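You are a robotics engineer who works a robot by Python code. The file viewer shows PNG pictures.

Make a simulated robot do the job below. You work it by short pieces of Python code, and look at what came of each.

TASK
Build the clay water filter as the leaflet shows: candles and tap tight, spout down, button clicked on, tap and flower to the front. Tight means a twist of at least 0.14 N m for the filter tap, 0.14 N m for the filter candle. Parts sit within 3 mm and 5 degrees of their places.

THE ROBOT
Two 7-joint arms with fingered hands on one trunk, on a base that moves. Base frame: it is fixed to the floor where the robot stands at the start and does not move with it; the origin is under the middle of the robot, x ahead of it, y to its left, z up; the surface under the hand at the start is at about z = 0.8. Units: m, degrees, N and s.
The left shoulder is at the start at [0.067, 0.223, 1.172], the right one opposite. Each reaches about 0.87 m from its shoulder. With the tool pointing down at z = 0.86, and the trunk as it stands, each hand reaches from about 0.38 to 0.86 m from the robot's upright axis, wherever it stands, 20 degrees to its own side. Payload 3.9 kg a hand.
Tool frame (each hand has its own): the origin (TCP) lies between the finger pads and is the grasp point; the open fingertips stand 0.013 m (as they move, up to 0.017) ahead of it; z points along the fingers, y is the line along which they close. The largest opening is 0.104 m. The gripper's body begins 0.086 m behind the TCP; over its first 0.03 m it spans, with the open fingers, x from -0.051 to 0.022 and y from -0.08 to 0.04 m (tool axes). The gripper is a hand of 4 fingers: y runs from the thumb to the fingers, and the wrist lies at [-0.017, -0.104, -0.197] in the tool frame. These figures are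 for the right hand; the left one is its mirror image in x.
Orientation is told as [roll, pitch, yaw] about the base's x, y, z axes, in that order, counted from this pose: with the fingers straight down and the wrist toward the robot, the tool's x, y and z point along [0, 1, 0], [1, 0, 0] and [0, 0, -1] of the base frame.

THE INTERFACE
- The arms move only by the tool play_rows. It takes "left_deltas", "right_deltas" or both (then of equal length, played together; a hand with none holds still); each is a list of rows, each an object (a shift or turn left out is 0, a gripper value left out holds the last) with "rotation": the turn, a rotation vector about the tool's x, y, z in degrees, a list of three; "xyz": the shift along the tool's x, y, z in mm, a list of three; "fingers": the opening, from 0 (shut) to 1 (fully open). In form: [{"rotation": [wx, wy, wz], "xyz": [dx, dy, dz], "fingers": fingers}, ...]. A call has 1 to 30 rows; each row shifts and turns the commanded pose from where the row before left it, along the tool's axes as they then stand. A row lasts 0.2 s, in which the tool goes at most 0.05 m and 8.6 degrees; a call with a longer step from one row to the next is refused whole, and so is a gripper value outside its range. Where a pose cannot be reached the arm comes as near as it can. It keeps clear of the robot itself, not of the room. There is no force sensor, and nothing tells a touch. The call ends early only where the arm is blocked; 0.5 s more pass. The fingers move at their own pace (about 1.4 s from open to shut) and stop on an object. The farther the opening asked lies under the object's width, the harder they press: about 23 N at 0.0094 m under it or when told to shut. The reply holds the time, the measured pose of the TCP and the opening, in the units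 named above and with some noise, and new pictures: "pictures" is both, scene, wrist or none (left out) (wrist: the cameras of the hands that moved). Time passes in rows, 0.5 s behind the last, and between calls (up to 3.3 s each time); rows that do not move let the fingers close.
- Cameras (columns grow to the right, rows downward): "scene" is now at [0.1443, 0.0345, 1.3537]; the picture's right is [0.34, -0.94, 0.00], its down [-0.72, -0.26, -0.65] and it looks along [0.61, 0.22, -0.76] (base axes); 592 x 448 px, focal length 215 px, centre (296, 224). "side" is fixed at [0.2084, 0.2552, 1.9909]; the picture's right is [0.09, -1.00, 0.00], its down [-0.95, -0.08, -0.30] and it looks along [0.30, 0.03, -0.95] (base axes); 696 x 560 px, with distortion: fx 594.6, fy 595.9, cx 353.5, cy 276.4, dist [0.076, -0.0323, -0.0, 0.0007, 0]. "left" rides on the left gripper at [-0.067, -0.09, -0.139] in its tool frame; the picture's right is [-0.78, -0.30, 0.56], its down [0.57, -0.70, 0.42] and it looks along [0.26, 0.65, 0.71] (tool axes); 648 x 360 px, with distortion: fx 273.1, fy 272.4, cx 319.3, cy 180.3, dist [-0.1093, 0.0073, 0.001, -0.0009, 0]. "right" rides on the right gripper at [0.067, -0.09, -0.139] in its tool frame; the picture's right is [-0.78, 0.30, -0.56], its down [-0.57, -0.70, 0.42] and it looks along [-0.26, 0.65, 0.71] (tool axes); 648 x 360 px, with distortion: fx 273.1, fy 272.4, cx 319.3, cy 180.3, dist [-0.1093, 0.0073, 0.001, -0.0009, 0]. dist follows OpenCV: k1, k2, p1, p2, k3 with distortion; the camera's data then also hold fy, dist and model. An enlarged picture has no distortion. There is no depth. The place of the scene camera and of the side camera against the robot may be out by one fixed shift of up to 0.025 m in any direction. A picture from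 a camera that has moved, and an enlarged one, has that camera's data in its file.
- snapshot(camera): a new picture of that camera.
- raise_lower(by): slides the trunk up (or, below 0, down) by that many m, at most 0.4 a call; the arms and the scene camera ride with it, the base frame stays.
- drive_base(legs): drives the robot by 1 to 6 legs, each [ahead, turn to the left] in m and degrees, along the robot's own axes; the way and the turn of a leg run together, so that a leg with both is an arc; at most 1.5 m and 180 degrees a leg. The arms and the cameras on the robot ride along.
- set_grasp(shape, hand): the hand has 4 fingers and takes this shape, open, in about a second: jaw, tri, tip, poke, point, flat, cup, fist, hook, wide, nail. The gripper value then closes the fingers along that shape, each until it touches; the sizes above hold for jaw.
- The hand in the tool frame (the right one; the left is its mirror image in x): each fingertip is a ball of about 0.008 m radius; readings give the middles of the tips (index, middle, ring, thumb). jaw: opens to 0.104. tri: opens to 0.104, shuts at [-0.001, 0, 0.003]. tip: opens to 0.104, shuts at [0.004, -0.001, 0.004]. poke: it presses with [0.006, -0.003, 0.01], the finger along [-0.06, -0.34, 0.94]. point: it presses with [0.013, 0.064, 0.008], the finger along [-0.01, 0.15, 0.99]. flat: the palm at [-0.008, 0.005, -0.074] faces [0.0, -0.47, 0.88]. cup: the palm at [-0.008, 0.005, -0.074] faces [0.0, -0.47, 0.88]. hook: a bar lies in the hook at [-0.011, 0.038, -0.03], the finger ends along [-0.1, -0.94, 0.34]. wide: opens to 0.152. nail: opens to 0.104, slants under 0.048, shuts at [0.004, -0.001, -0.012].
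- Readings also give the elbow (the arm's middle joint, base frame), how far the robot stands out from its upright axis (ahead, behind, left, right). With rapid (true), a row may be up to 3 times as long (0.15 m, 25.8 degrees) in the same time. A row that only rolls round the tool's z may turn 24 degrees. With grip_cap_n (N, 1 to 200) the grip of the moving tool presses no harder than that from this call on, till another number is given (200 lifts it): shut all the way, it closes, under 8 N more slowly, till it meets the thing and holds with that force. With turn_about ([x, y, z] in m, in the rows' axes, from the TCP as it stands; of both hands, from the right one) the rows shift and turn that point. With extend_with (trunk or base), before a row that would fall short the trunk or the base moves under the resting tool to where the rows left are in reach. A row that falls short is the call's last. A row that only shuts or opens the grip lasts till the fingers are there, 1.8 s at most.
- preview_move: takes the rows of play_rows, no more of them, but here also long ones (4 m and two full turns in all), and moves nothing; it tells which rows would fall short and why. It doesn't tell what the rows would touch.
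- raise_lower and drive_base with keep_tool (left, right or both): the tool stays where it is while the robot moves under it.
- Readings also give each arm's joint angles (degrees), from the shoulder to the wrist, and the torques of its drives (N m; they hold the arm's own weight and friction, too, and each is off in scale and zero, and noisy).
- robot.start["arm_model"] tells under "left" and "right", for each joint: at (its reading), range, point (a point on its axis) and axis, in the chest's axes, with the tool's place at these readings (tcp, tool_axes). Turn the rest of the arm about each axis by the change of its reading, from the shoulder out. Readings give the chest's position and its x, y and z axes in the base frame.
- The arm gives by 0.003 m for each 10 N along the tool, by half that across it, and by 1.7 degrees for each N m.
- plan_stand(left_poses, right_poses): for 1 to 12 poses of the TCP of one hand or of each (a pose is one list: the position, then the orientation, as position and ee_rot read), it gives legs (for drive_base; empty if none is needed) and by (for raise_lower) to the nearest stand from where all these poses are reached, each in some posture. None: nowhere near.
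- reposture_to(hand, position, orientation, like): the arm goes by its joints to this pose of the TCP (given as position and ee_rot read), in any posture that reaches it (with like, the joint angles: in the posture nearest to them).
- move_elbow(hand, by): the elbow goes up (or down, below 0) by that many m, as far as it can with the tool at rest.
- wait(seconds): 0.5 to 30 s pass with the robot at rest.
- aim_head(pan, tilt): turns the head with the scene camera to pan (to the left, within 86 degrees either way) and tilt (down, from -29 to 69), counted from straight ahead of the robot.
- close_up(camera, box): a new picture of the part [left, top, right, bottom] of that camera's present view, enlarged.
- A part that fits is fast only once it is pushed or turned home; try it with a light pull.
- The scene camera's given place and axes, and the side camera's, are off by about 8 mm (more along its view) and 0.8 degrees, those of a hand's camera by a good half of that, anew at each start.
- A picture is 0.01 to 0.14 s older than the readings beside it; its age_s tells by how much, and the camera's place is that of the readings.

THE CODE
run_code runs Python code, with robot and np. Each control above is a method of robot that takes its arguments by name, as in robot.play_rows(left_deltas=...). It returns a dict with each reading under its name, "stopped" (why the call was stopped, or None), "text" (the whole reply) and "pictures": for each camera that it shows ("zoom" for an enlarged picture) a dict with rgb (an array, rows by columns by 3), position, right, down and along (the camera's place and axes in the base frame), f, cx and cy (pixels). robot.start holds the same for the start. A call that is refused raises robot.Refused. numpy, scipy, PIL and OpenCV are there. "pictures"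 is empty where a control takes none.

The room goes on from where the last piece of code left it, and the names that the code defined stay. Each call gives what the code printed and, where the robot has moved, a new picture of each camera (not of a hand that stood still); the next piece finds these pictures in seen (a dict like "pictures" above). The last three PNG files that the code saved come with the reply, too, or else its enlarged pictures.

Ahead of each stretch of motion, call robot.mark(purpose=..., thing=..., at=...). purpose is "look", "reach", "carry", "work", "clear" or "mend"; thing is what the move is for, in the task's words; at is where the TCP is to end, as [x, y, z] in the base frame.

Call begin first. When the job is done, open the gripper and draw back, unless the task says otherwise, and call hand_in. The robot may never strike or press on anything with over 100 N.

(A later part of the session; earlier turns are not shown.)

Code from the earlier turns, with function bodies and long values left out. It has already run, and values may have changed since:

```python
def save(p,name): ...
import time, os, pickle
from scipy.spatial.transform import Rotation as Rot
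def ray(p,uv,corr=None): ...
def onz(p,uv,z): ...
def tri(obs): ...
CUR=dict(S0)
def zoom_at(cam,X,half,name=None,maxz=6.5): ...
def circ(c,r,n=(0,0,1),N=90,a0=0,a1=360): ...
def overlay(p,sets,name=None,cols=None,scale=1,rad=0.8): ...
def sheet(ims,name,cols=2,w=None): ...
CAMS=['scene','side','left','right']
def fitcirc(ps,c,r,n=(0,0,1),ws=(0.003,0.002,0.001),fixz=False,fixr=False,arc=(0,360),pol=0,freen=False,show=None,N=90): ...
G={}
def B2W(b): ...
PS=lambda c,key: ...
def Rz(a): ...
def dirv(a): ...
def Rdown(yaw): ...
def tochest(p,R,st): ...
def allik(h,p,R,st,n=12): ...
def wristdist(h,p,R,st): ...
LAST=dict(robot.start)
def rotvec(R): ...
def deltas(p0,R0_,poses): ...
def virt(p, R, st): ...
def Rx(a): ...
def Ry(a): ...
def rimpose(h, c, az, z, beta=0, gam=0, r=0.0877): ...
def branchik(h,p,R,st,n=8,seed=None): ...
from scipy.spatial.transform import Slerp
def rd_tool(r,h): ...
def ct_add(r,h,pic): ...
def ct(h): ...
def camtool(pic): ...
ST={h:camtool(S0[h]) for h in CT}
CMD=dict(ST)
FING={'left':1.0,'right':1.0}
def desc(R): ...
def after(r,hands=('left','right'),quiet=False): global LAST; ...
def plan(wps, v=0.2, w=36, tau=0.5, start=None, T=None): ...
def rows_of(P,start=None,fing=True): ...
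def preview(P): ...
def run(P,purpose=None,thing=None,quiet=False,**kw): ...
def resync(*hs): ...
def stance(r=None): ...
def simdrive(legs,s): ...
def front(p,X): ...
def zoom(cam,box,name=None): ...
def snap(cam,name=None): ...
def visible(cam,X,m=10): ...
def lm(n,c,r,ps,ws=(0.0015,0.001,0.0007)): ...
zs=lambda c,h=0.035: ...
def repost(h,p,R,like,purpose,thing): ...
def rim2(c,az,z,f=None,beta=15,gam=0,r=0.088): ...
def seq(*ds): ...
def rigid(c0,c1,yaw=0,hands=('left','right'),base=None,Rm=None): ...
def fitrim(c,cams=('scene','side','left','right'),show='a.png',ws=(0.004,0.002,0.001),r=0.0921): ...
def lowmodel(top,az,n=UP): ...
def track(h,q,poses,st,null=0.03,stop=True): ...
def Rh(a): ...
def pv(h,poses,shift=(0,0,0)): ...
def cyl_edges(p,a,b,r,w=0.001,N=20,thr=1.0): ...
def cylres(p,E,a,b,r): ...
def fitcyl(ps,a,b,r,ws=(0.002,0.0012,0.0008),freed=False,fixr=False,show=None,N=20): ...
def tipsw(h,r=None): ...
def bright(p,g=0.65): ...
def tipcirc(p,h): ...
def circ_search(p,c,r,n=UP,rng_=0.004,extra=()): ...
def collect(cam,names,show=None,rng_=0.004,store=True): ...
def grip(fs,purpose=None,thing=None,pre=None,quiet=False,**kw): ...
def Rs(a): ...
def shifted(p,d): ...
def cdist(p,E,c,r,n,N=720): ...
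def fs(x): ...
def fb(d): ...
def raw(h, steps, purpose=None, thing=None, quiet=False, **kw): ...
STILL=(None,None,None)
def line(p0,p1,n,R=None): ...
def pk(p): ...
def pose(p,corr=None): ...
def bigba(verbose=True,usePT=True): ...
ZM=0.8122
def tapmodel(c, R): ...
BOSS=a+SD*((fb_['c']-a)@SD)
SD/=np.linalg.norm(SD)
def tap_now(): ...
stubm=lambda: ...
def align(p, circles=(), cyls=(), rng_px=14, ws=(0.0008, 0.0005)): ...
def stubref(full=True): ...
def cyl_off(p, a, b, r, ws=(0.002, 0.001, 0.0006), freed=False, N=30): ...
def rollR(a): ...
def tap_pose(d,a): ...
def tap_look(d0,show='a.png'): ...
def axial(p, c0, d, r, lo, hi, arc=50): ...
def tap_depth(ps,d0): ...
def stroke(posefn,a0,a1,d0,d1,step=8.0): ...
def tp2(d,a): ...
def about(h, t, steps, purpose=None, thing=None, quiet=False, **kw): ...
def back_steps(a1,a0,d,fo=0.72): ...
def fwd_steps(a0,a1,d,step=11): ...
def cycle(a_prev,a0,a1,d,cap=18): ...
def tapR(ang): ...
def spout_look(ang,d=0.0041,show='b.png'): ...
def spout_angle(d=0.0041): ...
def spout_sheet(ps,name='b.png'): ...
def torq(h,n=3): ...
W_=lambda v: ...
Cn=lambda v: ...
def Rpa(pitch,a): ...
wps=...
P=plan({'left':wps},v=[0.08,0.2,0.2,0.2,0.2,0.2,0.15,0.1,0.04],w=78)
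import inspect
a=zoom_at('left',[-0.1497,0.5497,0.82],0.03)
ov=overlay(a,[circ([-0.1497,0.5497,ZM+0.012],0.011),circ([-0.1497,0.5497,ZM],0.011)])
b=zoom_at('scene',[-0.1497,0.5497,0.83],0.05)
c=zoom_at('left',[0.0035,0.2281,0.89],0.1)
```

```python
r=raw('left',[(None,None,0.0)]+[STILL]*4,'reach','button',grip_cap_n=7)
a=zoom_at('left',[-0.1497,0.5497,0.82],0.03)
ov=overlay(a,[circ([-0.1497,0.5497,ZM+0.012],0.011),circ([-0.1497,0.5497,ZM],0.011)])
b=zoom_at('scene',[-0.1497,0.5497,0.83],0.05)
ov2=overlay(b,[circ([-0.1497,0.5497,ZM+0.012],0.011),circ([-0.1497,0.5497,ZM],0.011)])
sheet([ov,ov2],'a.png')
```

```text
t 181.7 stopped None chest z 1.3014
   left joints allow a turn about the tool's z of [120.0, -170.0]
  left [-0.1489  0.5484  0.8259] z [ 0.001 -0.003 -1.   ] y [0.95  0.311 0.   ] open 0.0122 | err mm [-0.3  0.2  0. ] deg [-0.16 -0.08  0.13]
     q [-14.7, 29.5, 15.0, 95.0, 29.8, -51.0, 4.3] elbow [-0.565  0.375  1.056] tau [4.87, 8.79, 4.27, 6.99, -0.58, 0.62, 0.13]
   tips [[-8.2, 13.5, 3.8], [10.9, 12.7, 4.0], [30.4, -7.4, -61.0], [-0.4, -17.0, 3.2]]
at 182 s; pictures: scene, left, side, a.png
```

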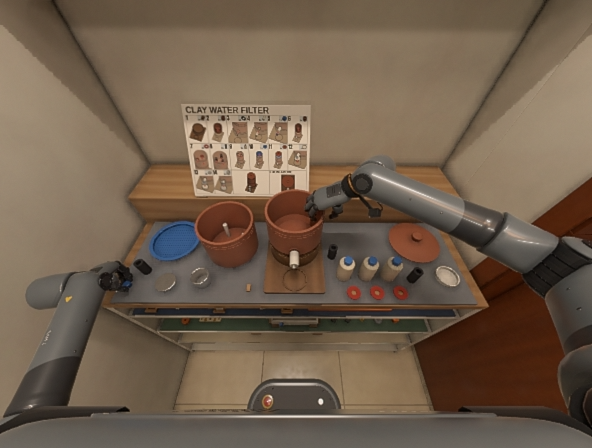

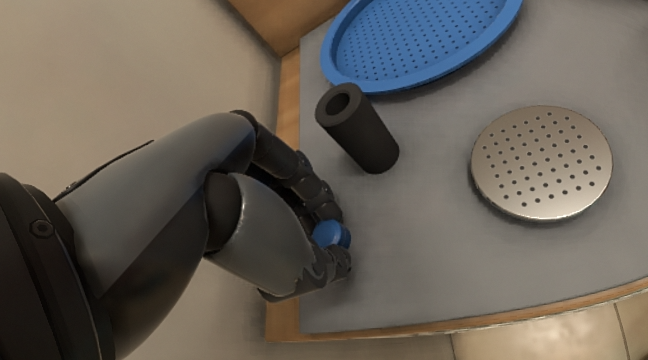

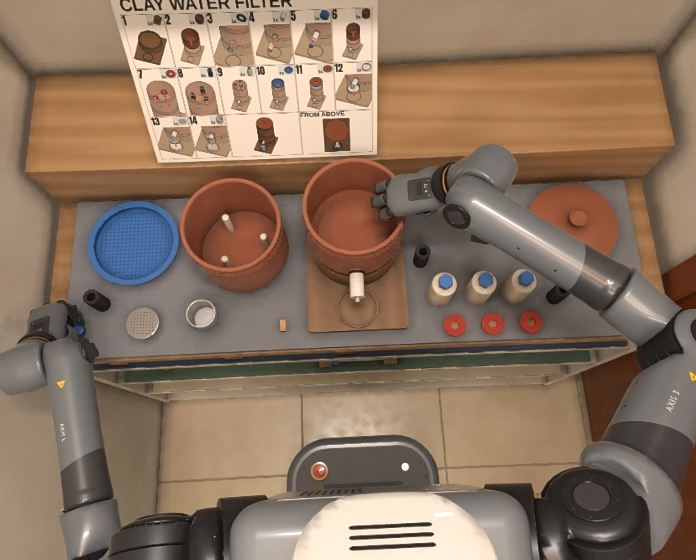

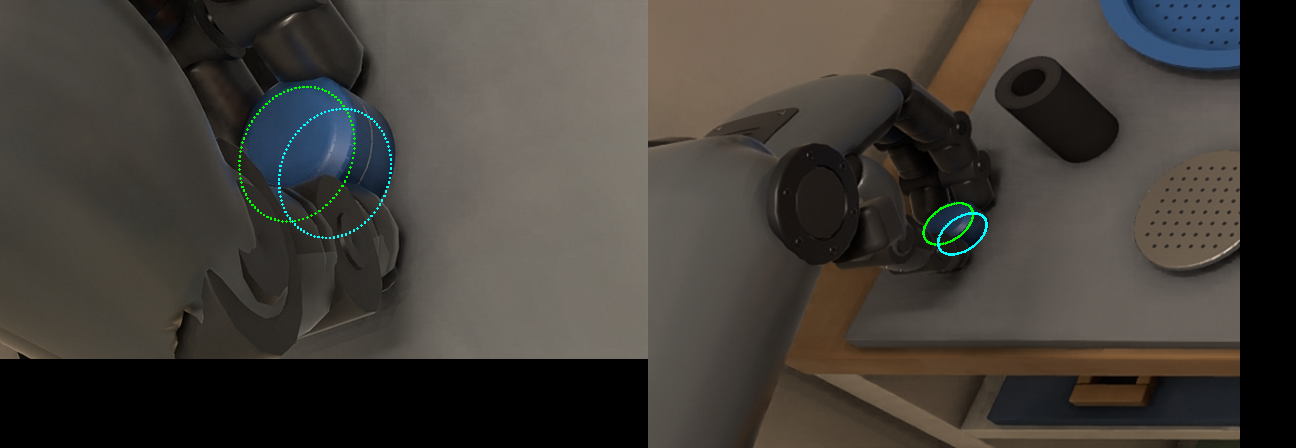

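```python
def circ3(T):
    T=np.array(T)[:,:2]; A=np.c_[2*T,np.ones(3)]; s=np.linalg.solve(A,(T**2).sum(1)); return s[:2],np.sqrt(s[2]+s[:2]@s[:2])
T=np.array(LAST['left_fingertips'])[[0,1,3]]; print(circ3(T))
def slerp(R0_,R1_,k): return Slerp([0,1],Rot.from_matrix([R0_,R1_]))([k]).as_matrix()[0]
def campose(h,p,R):
    s=1 if h=='right' else -1
    pos=np.array([0.067*s,-0.09,-0.139]); rt=np.array([-0.78,0.30*s,-0.56*s]); dn=np.array([-0.57*s,-0.70,0.42]); al=np.array([-0.26*s,0.65,0.71])
    return np.array(p)+R@pos,R@rt,R@dn,R@al
def vis(h,p,R,X):
    c,rt,dn,al=campose(h,p,R); d=np.array(X)-c; z=d@al
    return np.round([319+273*(d@rt)/z,180+273*(d@dn)/z,z*1000]),c.round(3)
Rg=CMD['left'][1]; Rb=Rs(-25)
print(np.linalg.norm(rotvec(Rg.T@Rb)))
for k,v in ((0.5,0.42),(0.6,0.42),(0.7,0.40),(0.8,0.38)):
    R=slerp(Rg,Rb,k); p=np.array([-0.165,v,0.93])
    print(k,desc(R),vis('left',p,R,[0.0035,0.32,0.89]),'wrist',(p+R@[0.017,-0.104,-0.197]).round(3))
TIP=BOSS-SD*0.0551+np.array([0,0.0007,0]); print(TIP)
print(pv('left',[((-0.152,0.545,0.89),Rg),((-0.165,0.42,0.93),slerp(Rg,Rb,0.6)),((-0.175,0.2,0.93),slerp(Rg,Rb,0.9)),((-0.175,0.0,0.93),Rb),((-0.145,0.0,0.927),Rb)]))
```

```text
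(array([ 0.0008, -0.0005]), np.float64(0.016591962651366542))
116.29447803889927
0.5 z [ 0.675  0.303 -0.673] y [ 0.733 -0.382  0.564] (array([396., 120., 319.]), array([-0.331,  0.354,  0.941])) wrist [-0.373  0.415  1.012]
0.6 z [ 0.786  0.288 -0.547] y [ 0.608 -0.522  0.598] (array([399., 135., 327.]), array([-0.337,  0.373,  0.913])) wrist [-0.381  0.431  0.985]
0.7 z [ 0.877  0.248 -0.411] y [ 0.465 -0.65   0.601] (array([401., 166., 329.]), array([-0.337,  0.376,  0.887])) wrist [-0.384  0.431  0.96 ]
0.8 z [ 0.945  0.183 -0.27 ] y [ 0.311 -0.759  0.572] (array([408., 196., 323.]), array([-0.331,  0.381,  0.864])) wrist [-0.382  0.433  0.937]
[-0.1447  0.0019  0.927 ]
every row is in reach
at 182 s; pictures: scene, side
```

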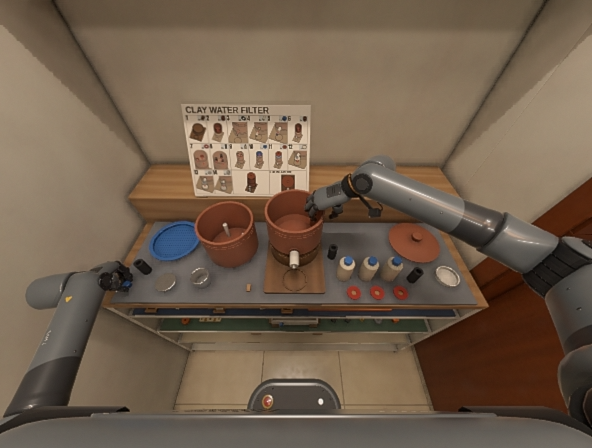

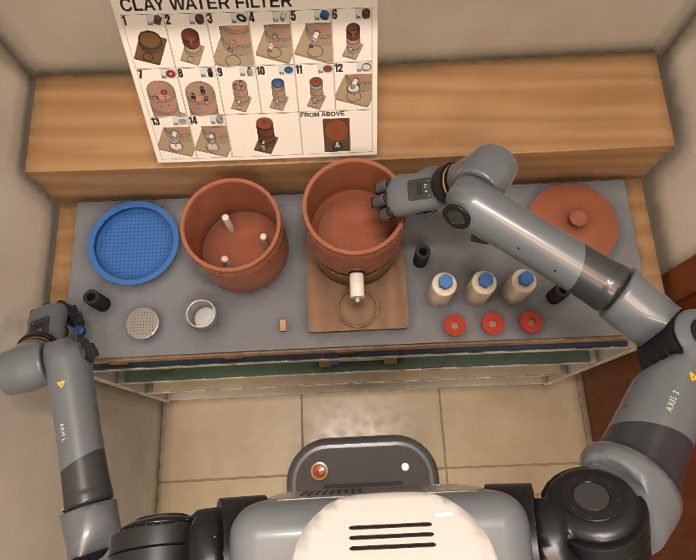

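```python
Rm=Rz(-15)@slerp(Rg,Rb,0.55); p0=CMD['left'][0]
P=plan({'left':[(p0+[0,0,0.03],Rg),((-0.154,0.54,0.89),slerp(Rg,Rm,0.15)),((-0.165,0.455,0.93),Rm)]},v=[0.08,0.15,0.2],w=40,tau=0.4)
print(len(P['left']),preview(P))
r=run(P,'carry','button')
a=zoom_at('left',[0.0035,0.2281,0.89],0.1,'a.png')
b=zoom_at('left',[0.0035,0.31,0.89],0.05,'b.png')
```

```text
14 every row is in reach
t 184.9 stopped None chest z 1.3013
   left joints allow a turn about the tool's z of [150.0, -140.0]
  left [-0.1666  0.4547  0.9302] z [ 0.784  0.102 -0.612] y [ 0.537 -0.607  0.586] open 0.0121 | err mm [-1.6 -0.3  0.2] deg [-0.15  0.07  0.35]
     q [-43.6, 74.9, -11.8, 110.3, 55.8, 37.0, -31.6] elbow [-0.619  0.493  1.25 ] tau [2.05, 7.89, 5.83, 2.68, -0.38, 1.17, 0.19]
at 185 s; pictures: scene, left, side, a.png, b.png
```

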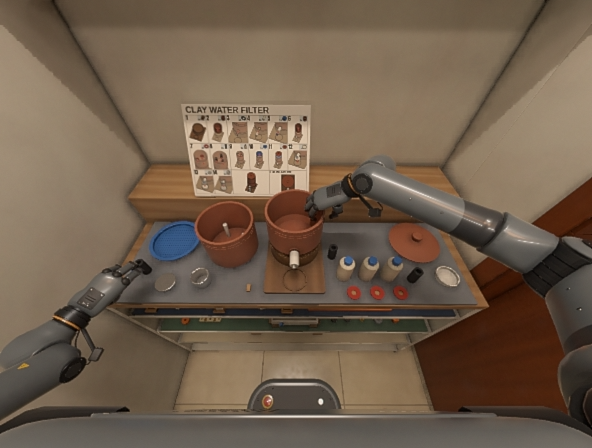

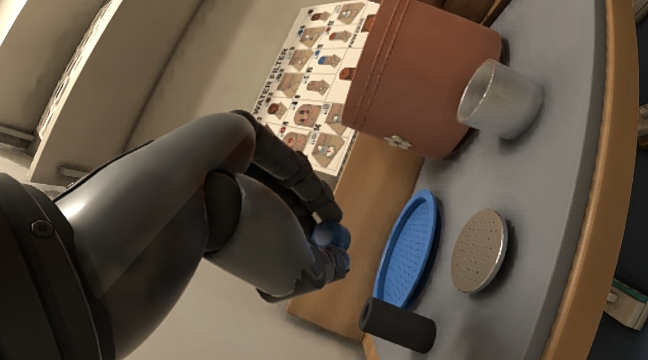

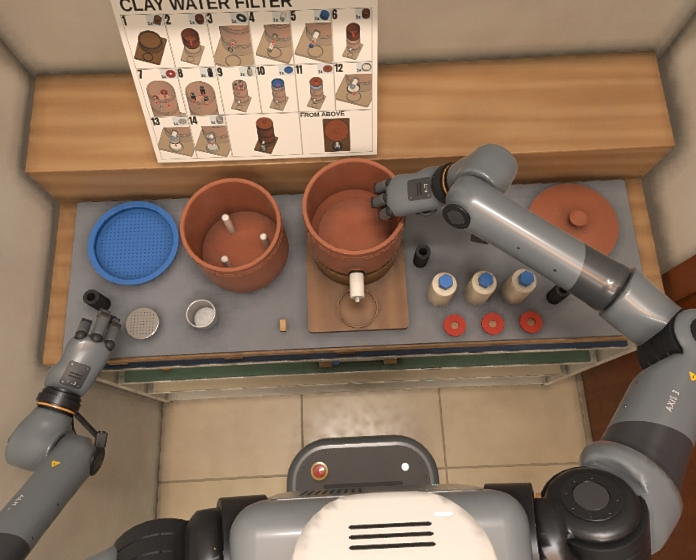

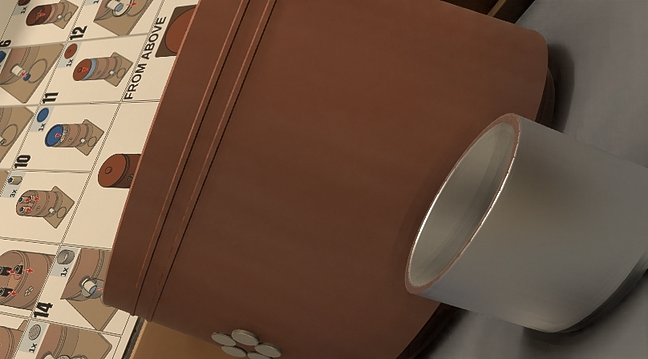

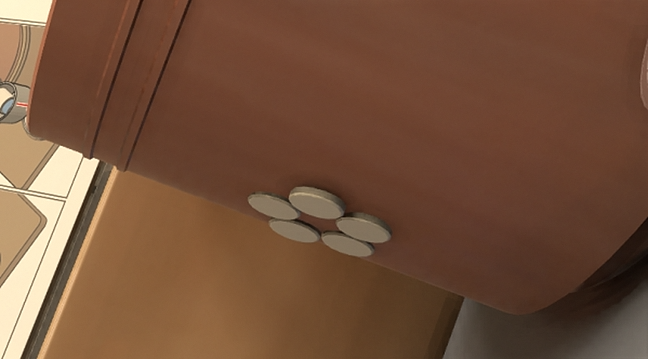

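```python
FL=b
def oncyl(p,uv,c,r):
    o,d=ray(p,uv) if len(ray(p,uv))==2 else (pose(p)[1],ray(p,uv))
    oc=o[:2]-np.array(c[:2]); A=d[:2]@d[:2]; B=oc@d[:2]; C=oc@oc-r*r; t=(-B-np.sqrt(B*B-A*C))/A; X=o+t*d
    return X,np.degrees(np.arctan2(X[1]-c[1],X[0]-c[0]))
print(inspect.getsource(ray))
for uv in [(272,207),(316,205),(362,229),(347,246),(294,232)]:
    print(oncyl(FL,uv,[0.0035,0.2281],0.0935))
PL={}
PL['cup']=zoom_at('left',[-0.14,0.305,0.84],0.045); PL['grid']=zoom_at('left',[-0.1409,0.4263,0.82],0.04); PL['sieve']=zoom_at('left',[0.0,0.45,0.82],0.1); PL['foot']=zoom_at('left',[-0.05,0.27,0.82],0.06)
sheet(list(PL.values()),'a.png')
CUR['side']=snap('side')
PS={}
PS['cup_s']=zoom_at('side',[-0.14,0.305,0.84],0.045); PS['cup_c']=zoom_at('scene',[-0.14,0.305,0.84],0.045); PS['sieve_s']=zoom_at('side',[0.0,0.45,0.82],0.1); PS['sieve_c']=zoom_at('scene',[0.0,0.45,0.82],0.1)
sheet(list(PS.values()),'b.png')
```

```text
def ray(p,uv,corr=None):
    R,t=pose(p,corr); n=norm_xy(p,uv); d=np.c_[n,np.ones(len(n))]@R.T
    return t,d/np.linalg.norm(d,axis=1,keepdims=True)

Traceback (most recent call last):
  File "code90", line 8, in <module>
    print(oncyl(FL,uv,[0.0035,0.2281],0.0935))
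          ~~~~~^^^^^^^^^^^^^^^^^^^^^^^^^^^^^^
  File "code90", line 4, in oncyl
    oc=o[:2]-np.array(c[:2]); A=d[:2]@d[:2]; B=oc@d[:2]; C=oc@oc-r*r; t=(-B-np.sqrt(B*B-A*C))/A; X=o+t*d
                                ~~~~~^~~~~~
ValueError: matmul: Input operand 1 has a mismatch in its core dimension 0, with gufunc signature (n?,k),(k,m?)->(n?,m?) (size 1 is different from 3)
at 185 s; pictures: none, as the robot has not moved
```

```python
def oncyl(p,uv,c,r):
    o,d=ray(p,uv); d=d[0]
    oc=o[:2]-np.array(c[:2]); A=d[:2]@d[:2]; B=oc@d[:2]; C=oc@oc-r*r; t=(-B-np.sqrt(B*B-A*C))/A; X=o+t*d
    return X,np.degrees(np.arctan2(X[1]-c[1],X[0]-c[0]))
for uv in [(272,207),(316,205),(362,229),(347,246),(294,232)]:
    print(oncyl(FL,uv,[0.0035,0.2281],0.0935))
PL={}
PL['cup']=zoom_at('left',[-0.14,0.305,0.84],0.045); PL['grid']=zoom_at('left',[-0.1409,0.4263,0.82],0.04); PL['sieve']=zoom_at('left',[0.0,0.45,0.82],0.1); PL['foot']=zoom_at('left',[-0.05,0.27,0.82],0.06)
sheet(list(PL.values()),'a.png')
CUR['side']=snap('side')
PS={}
PS['cup_s']=zoom_at('side',[-0.14,0.305,0.84],0.045); PS['cup_c']=zoom_at('scene',[-0.14,0.305,0.84],0.045); PS['sieve_s']=zoom_at('side',[0.0,0.45,0.82],0.1); PS['sieve_c']=zoom_at('scene',[0.0,0.45,0.82],0.1)
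sheet(list(PS.values()),'b.png')
```

```text
(array([0.0005, 0.3216, 0.8978]), np.float64(91.81063091484756))
(array([-0.0094,  0.3207,  0.889 ]), np.float64(97.92157571876338))
(array([-0.006 ,  0.3211,  0.876 ]), np.float64(95.84056835832394))
(array([0.0085, 0.3215, 0.8756]), np.float64(86.93050175027932))
(array([0.0141, 0.321 , 0.8888]), np.float64(83.49463644449177))
at 185 s; pictures: a.png, b.png
```

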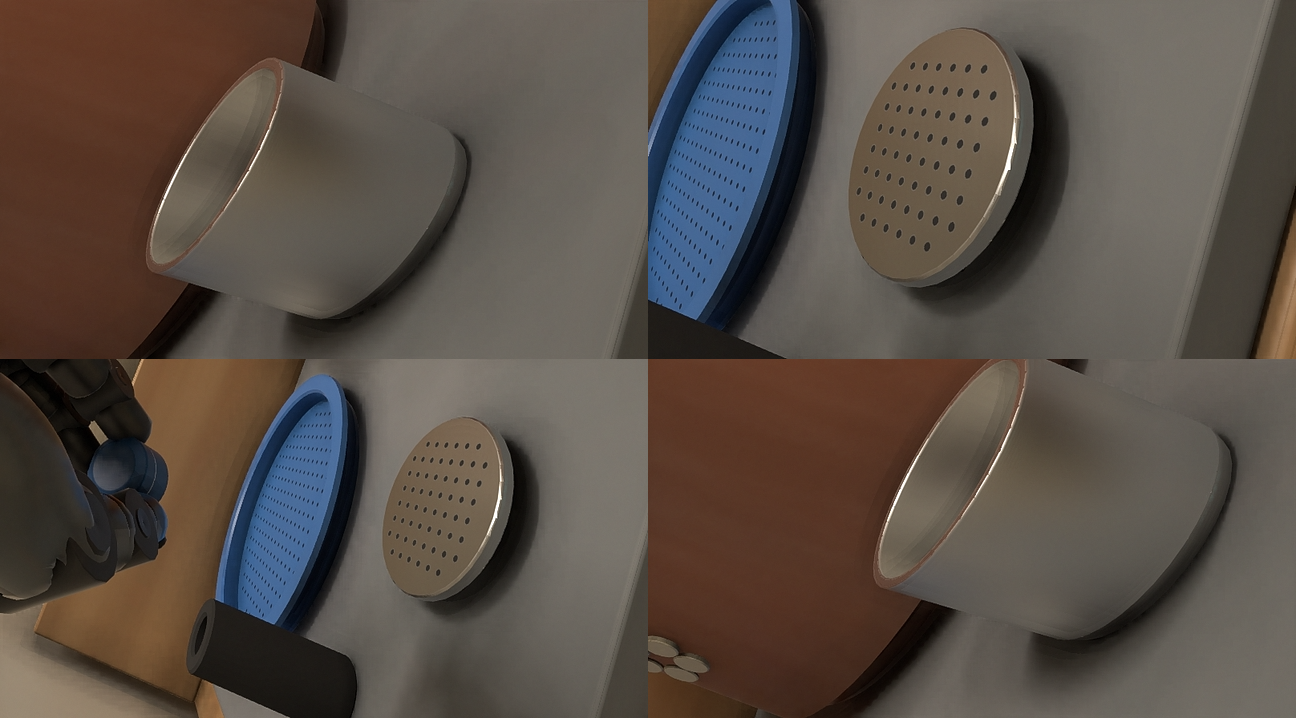

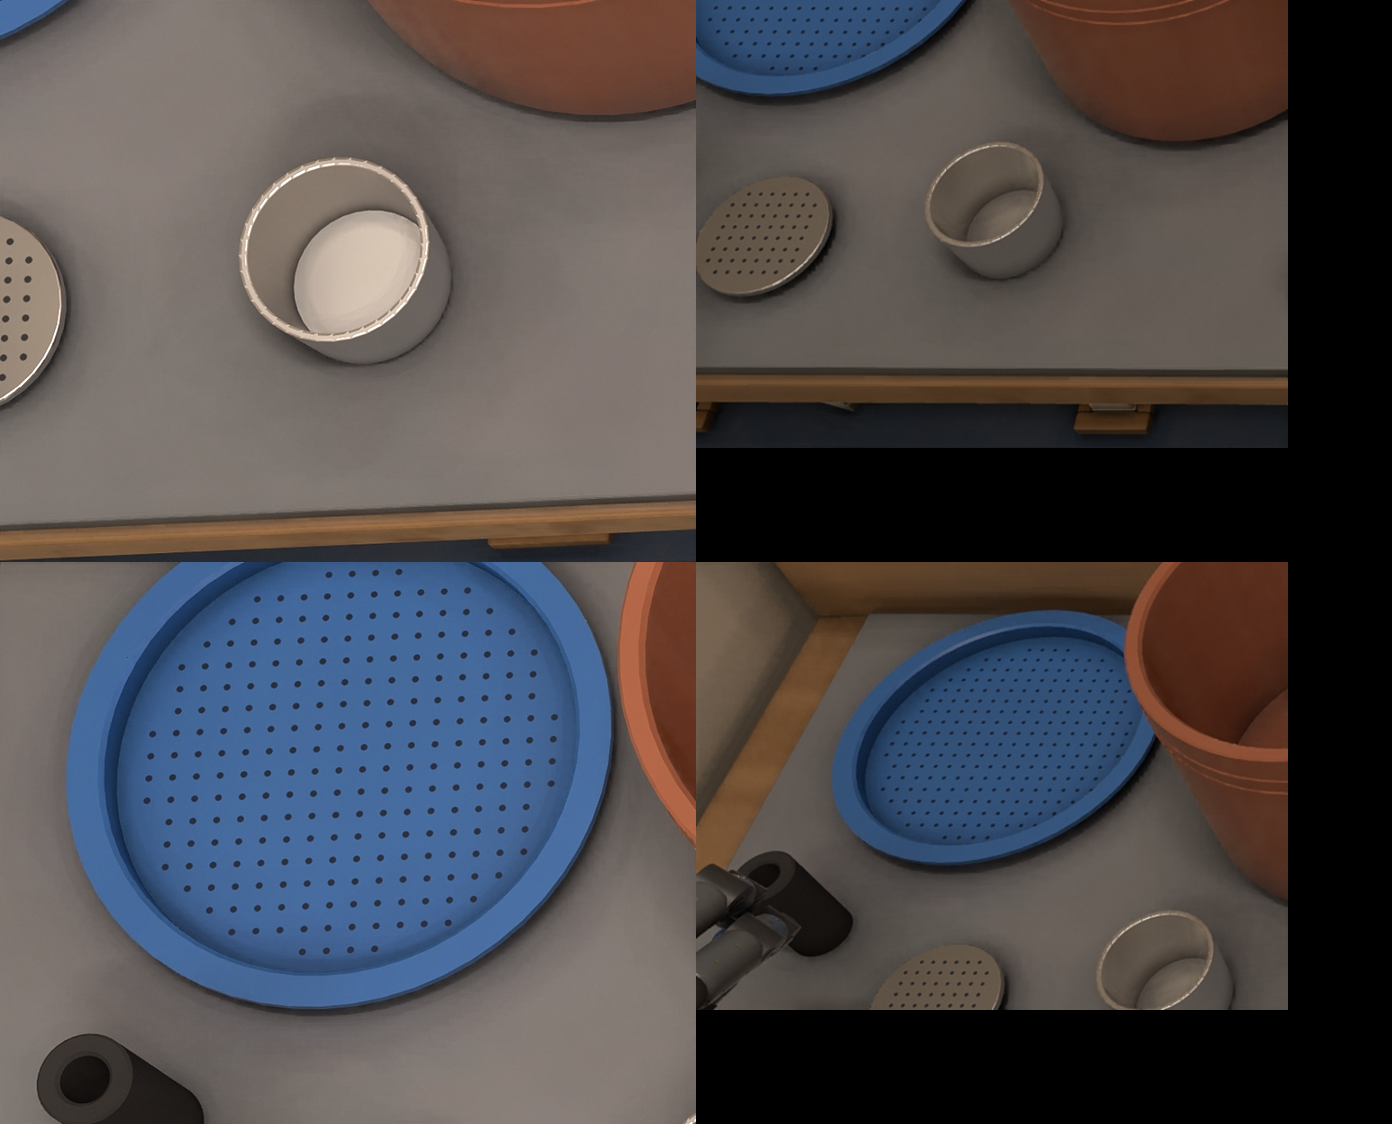

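```python
print(tri([(PS['cup_s'],(335,249)),(PS['cup_c'],(290,194)),(PL['cup'],(215,166))]))
print(onz(PS['sieve_s'],(340,195),0.828),onz(PS['sieve_s'],(68,215),0.828),onz(PS['sieve_s'],(611,150),0.828))
```

```text
(array([-0.1361,  0.3033,  0.8583]), [np.float64(1.0), np.float64(0.2), np.float64(1.1)])
[0.0252 0.4516 0.828 ] [0.0225 0.5422 0.828 ] [0.0369 0.3615 0.828 ]
at 185 s; pictures: none, as the robot has not moved
```

```python
f=fitcirc([PS['cup_s'],PS['cup_c'],PL['cup']],[-0.1361,0.3033,0.8583],0.027,ws=(0.0012,0.0008,0.0005)); print('cup',f['c'],f['r'],f['med']); G['cup_o']=f
cupc=f['c']
ims=[overlay(p,[circ(cupc,f['r']),circ([cupc[0],cupc[1],ZM+0.003],f['r']),circ([cupc[0],cupc[1],ZM],f['r']-0.003)]) for p in (PS['cup_s'],PL['cup'])]
PS['sieve_s']=zoom_at('side',[0.025,0.452,0.82],0.1); PS['sieve_c']=zoom_at('scene',[0.025,0.452,0.82],0.1); PL['sieve']=zoom_at('left',[0.025,0.452,0.82],0.1)
f=fitcirc([PS['sieve_s'],PS['sieve_c'],PL['sieve']],[0.025,0.452,0.829],0.091,ws=(0.004,0.002,0.001)); print('sieve',f['c'],f['r'],f['med']); G['sieve_o']=f
sc=f['c']
ims+=[overlay(p,[circ(sc,f['r']),circ(sc,0.080),circ([sc[0],sc[1],ZM],0.082)]) for p in (PS['sieve_s'],PL['sieve'])]
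gc=np.array([-0.1409,0.4263,0.8248])
ims+=[overlay(PL['grid'],[circ(gc,0.0317),circ(gc-[0,0,0.004],0.0317)])]
z=zoom_at('left',[-0.055,0.42,0.822],0.03)
ims+=[overlay(z,[circ(sc,f['r'],N=300),circ(sc-[0,0,0.004],f['r'],N=300),circ([sc[0],sc[1],ZM],0.082,N=300)])]
sheet(ims,'a.png')
```

```text
cup [-0.1366  0.3029  0.8592] 0.026671388107109565 0.20648743081381973
sieve [0.0287 0.4519 0.8285] 0.09101526163553558 0.14123882976231422
at 185 s; pictures: a.png
```

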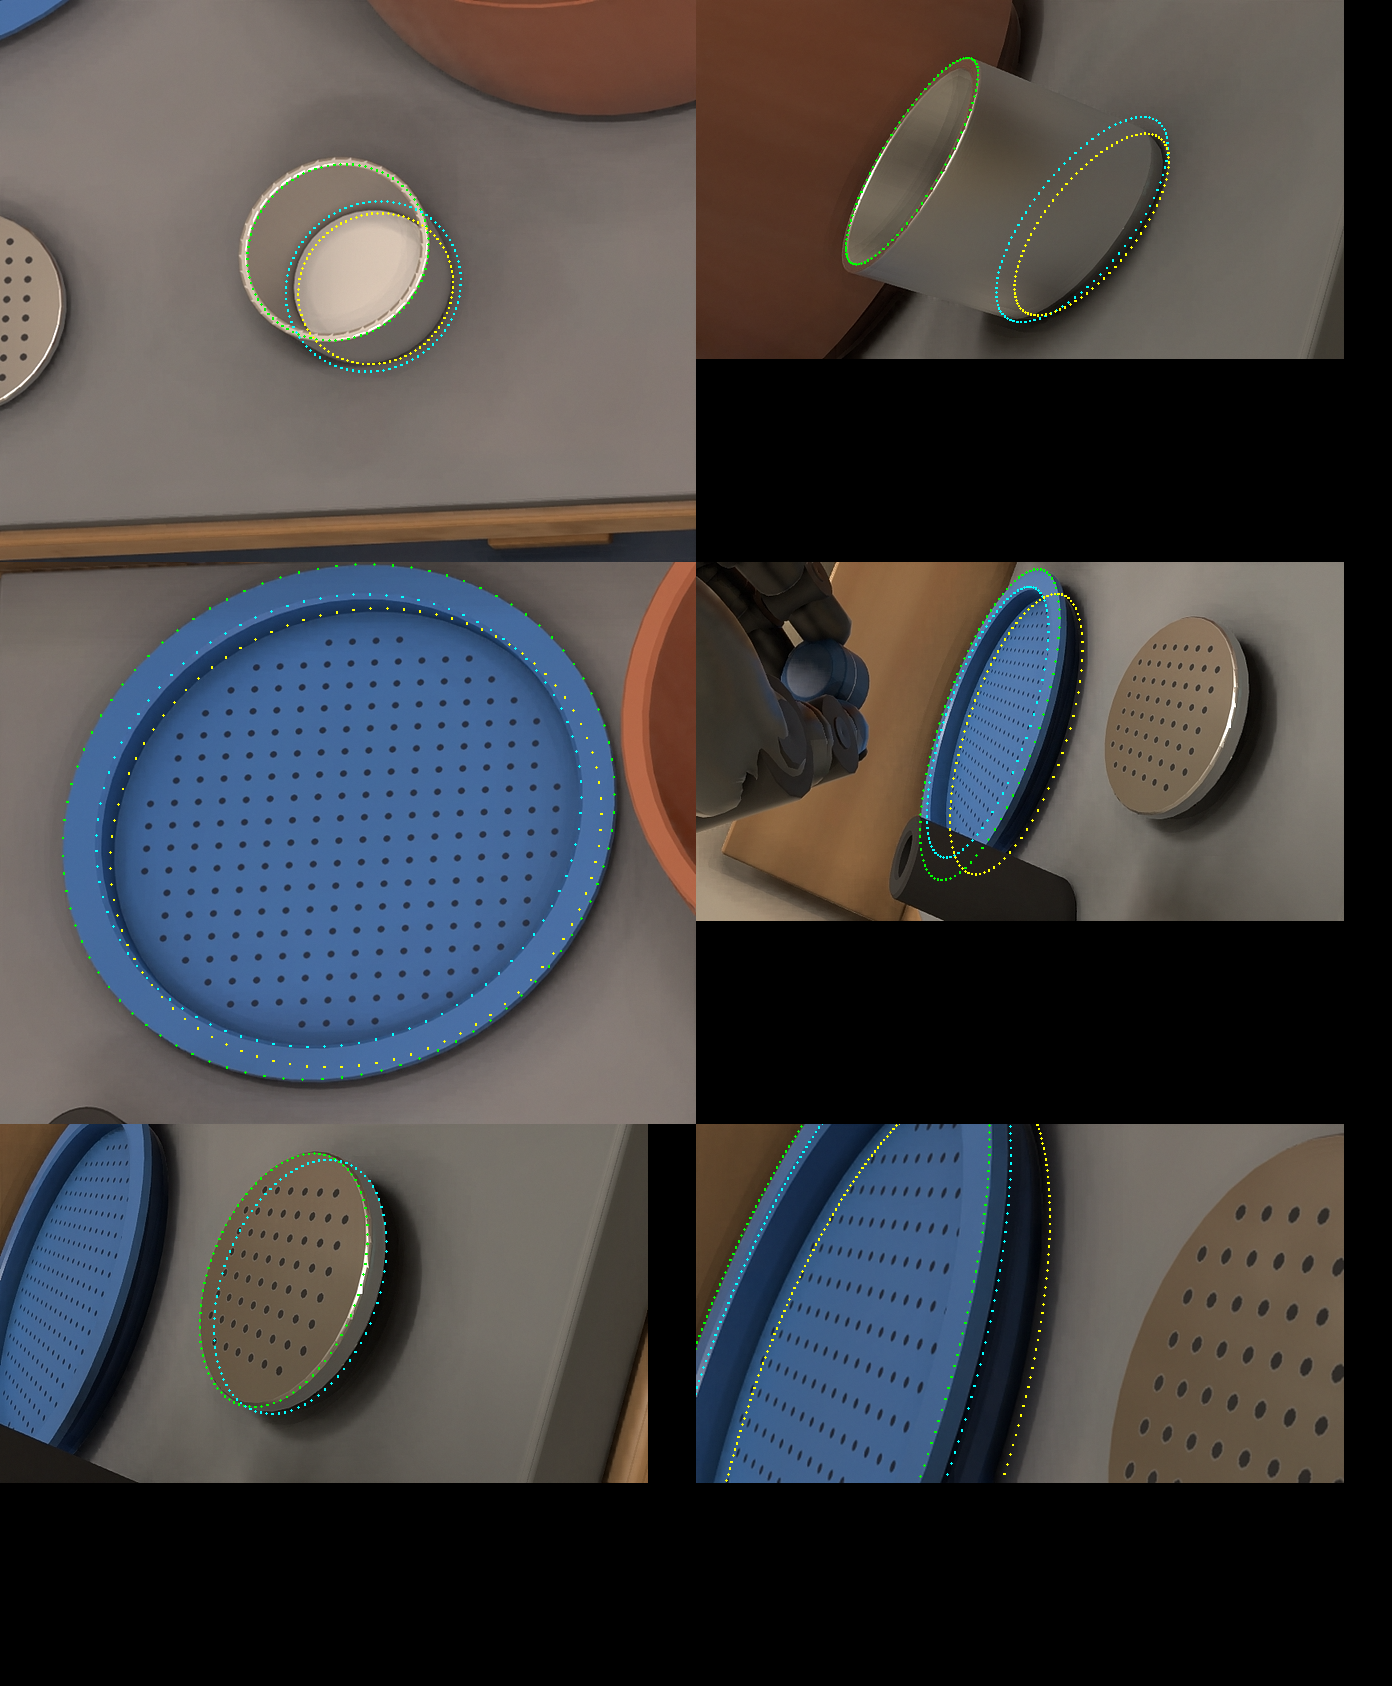

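```python
CUP=np.array([-0.1360,0.3033,0.858]); SIEVE=G['sieve_o']['c'].copy()
BT=np.array([0.0008,-0.0005,0.0137])
def bpose(d,off=(0,0,0)):  # button mouth d past the stem tip
    return TIP+np.array(off)+SD*d-Rb@BT
P=plan({'left':[((-0.18,0.25,0.93),slerp(Rm,Rb,0.6)),((-0.182,0.04,0.928),Rb),(bpose(-0.016),Rb),(bpose(-0.006),Rb)]},v=[0.2,0.2,0.1,0.025],w=40,tau=0.5)
print(len(P['left']),preview(P))
r=run(P,'carry','button')
def btn_model(c,n): return [circ(c,0.011,n,60),circ(c-n*0.012,0.011,n,60)]
def stem_model(t): return [circ(t,0.004,SD,30),circ(t+SD*0.007,0.013,SD,60),circ(t+SD*0.051,0.013,SD,60)]
def btn_look(name='a.png',half=0.03):
    CUR['side']=snap('side'); p,R=ST['left']; c=p+R@BT; ims=[]; ps=[]
    for cam in CAMS:
        z=zoom_at(cam,TIP,half); ps.append(z); ims.append(overlay(z,[np.vstack(btn_model(c,R[:,2])),np.vstack(stem_model(TIP))]))
    sheet(ims,name); sheet(ps,'b.png'); return ps
ps=btn_look()
```

```text
17 every row is in reach
t 188.5 stopped None chest z 1.3013
   left joints allow a turn about the tool's z of [60.0, -270.0]
  left [-0.1629  0.0012  0.9277] z [ 1.    -0.005  0.005] y [-0.006 -0.905  0.426] open 0.0115 | err mm [ 1.5 -0.1  1.3] deg [-0.19 -0.26  0.17]
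     q [-21.0, 21.9, -51.2, 105.4, 23.8, 32.9, -95.5] elbow [-0.611  0.306  1.038] tau [1.74, -1.28, -0.5, 8.64, -0.65, 0.88, 0.22]
at 189 s; pictures: scene, left, side, a.png, b.png
```

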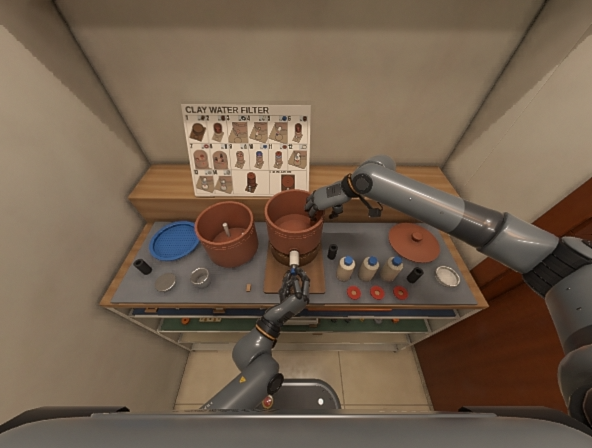

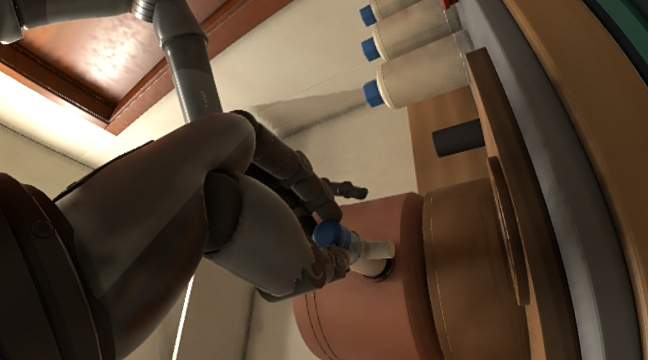

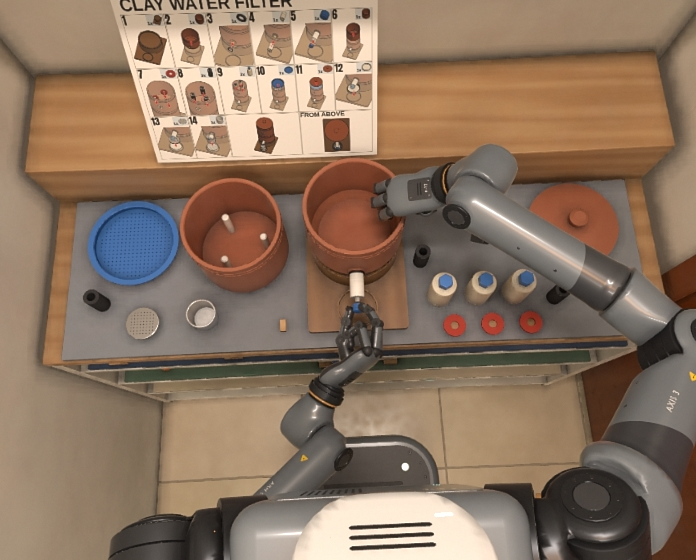

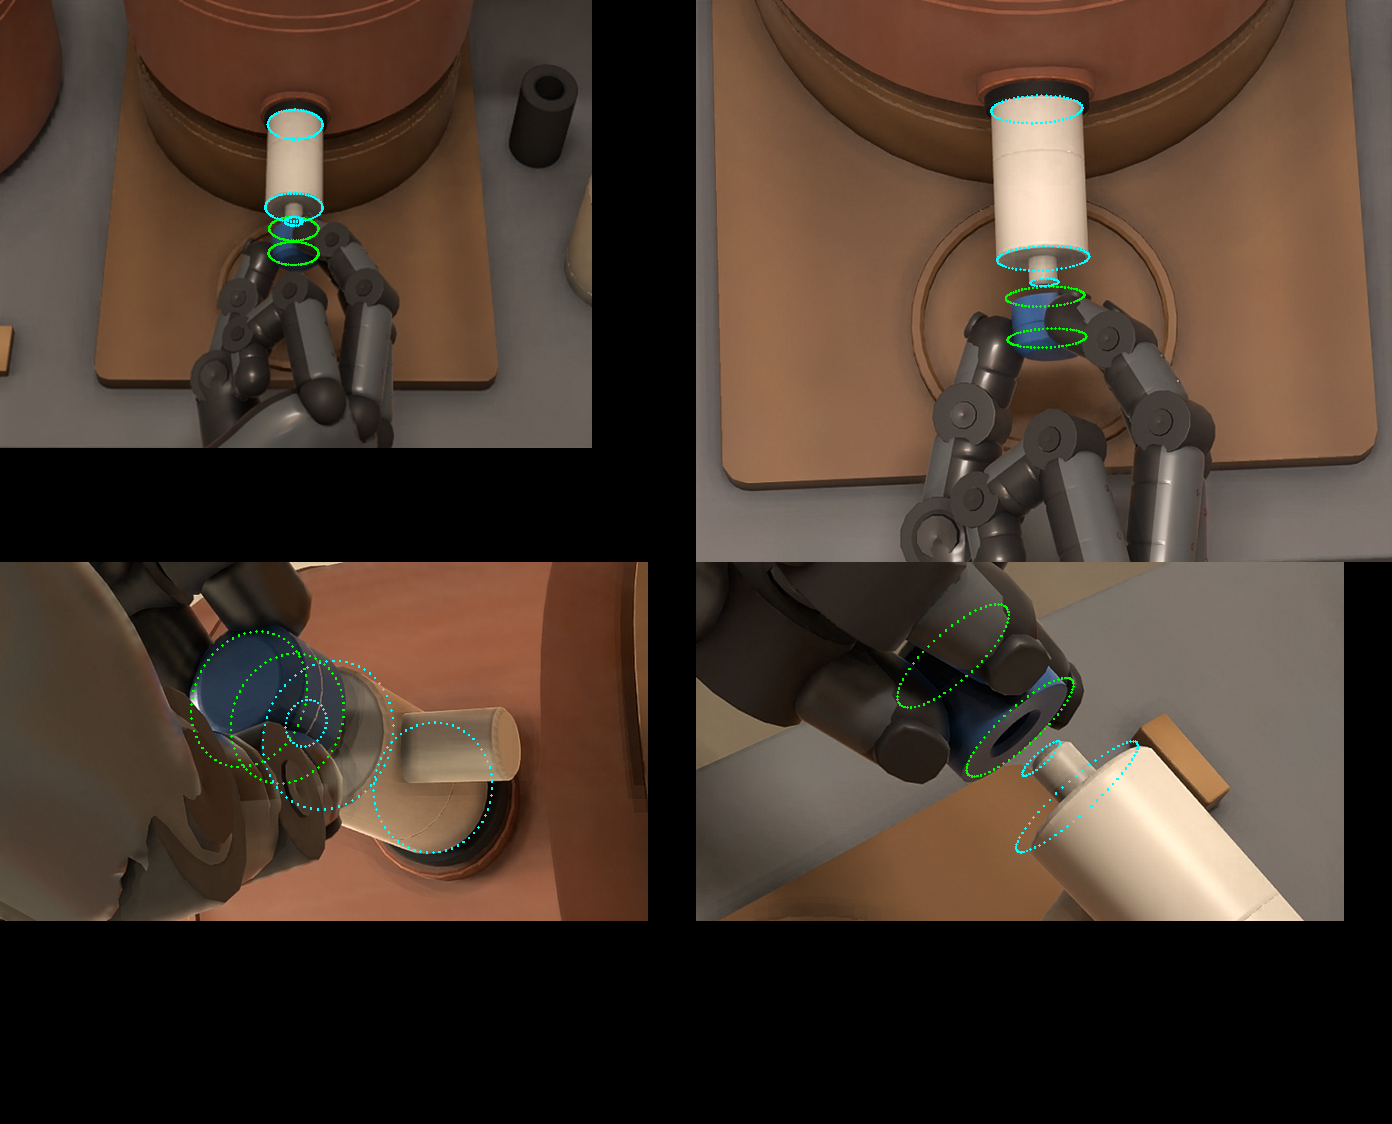

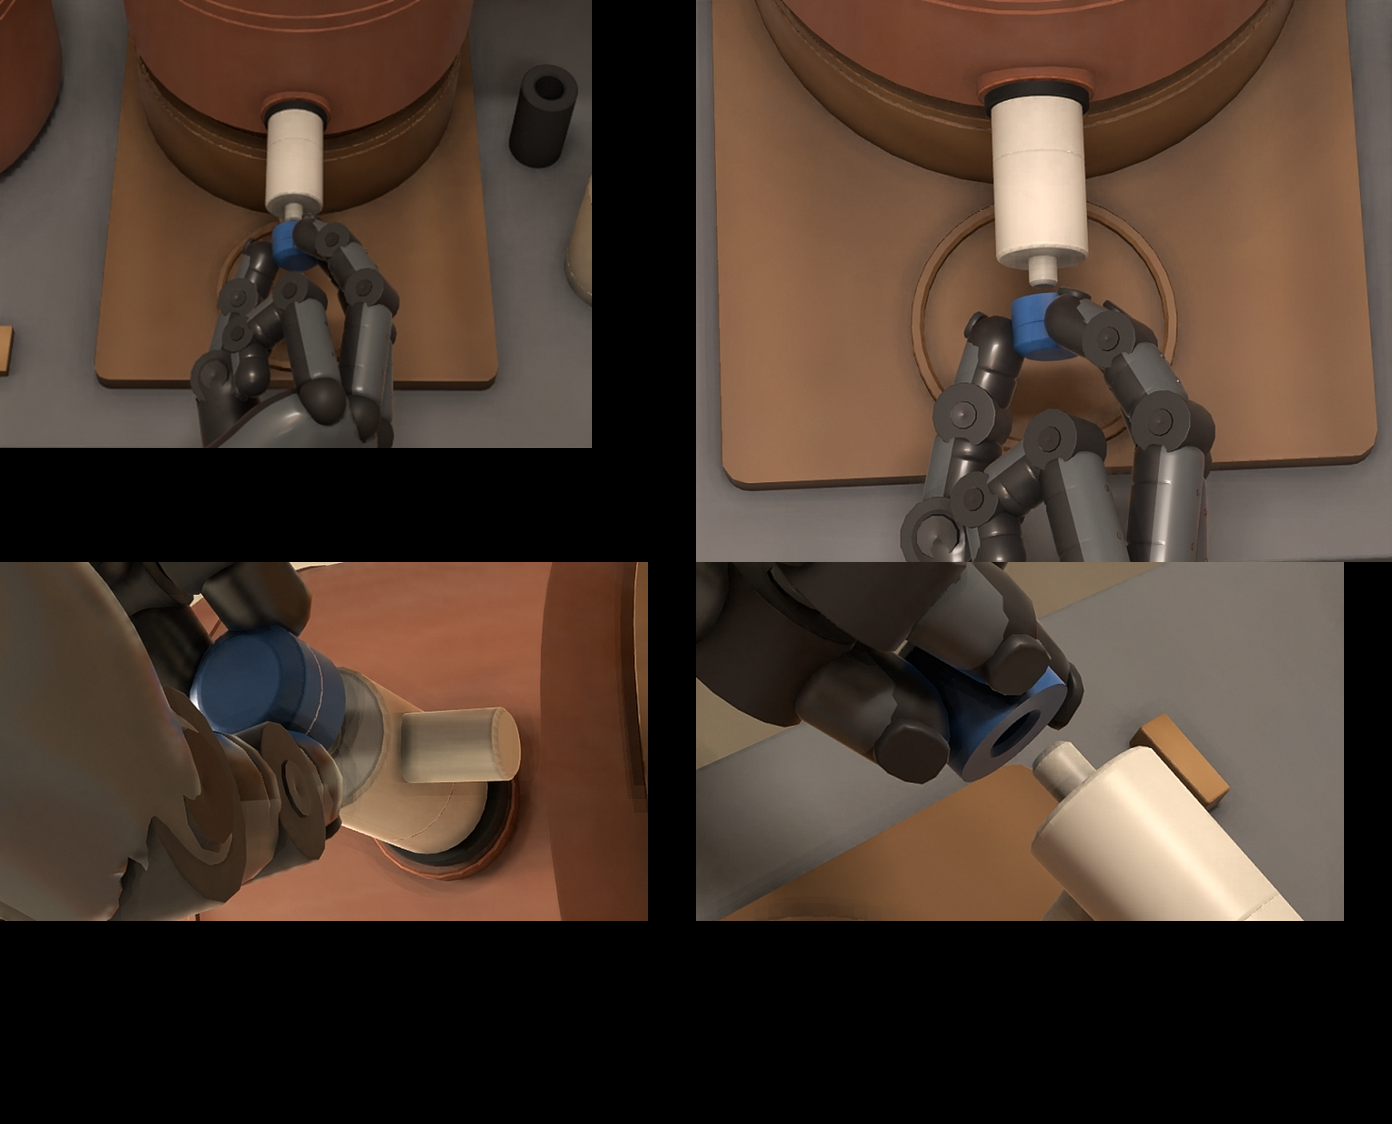

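```python
robot.mark(purpose='work',thing='button',at=[float(x) for x in B2W(CMD['left'][0])])
z0={'xyz':[0,0,0]}
r=robot.play_rows(left_deltas=[z0]*5,right_deltas=[{'fingers':0.0}]+[z0]*4,grip_cap_n=20); FING['right']=0.0; after(r)
print(np.round(np.array(r['left_fingertips'])*1000,1).tolist(),np.round(np.array(r['right_fingertips'])*1000,1).tolist())
print(r['text'][-600:])
ps=btn_look(half=0.016)
```

```text
t 191.0 stopped None chest z 1.3013
   left joints allow a turn about the tool's z of [60.0, -270.0]
   right joints allow a turn about the tool's z of [180.0, -160.0]
  left [-0.1632  0.0012  0.9279] z [ 1.    -0.005  0.004] y [-0.006 -0.905  0.426] open 0.0106 | err mm [ 1.2 -0.   1.4] deg [-0.21 -0.25  0.16]
     q [-21.0, 21.9, -51.2, 105.4, 23.8, 32.9, -95.5] elbow [-0.611  0.306  1.038] tau [1.68, -1.27, -0.67, 8.49, -0.72, 0.95, 0.18]
  right [ 0.0036 -0.0881  0.9879] z [ 0.257  0.001 -0.966] y [-0.002  1.     0.   ] open 0.0050 | err mm [ 1.4 -0.3  0.9] deg [0.02 0.11 0.02]
     q [47.1, 53.3, -52.6, 103.0, 83.7, -53.5, -47.2] elbow [-0.308 -0.413  1.206] tau [17.58, 5.02, 8.93, 3.17, -0.9, 0.44, 0.12]
[[-7.2, 12.9, 4.1], [10.7, 11.2, 3.4], [30.8, -3.8, -64.6], [-0.7, -16.4, 2.7]] [[8.2, 8.4, 3.7], [-10.7, 9.8, 4.5], [-31.2, 13.9, 0.7], [0.4, -10.2, 1.8]]
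0.0102, 0.0018]]
right_joint angles: [47.1, 53.3, -52.6, 103.0, 83.7, -53.5, -47.2]
right_joint torques: [17.58, 5.02, 8.93, 3.17, -0.9, 0.44, 0.12]
right_elbow: [0.3854, -0.1641, 1.2062]
left joints allow a turn about the tool's z of: [60.0, -270.0]
right joints allow a turn about the tool's z of: [180.0, -160.0]
trunk travel left (down, up): [-0.755, 0.185]
robot x, y, heading: [0.0528, 0.2032, 7.9]
stands out: [0.628, 0.243, 0.378, 0.486]
chest position: [0.0529, 0.207, 1.3013]
chest axes: [[0.9907, 0.1363, -0.0001], [-0.1363, 0.9907, 0.0], [0.0001, 0.0001, 1.0]]
head pan, tilt: [0.0, 50.0]
at 191 s; pictures: scene, right, side, a.png, b.png
```

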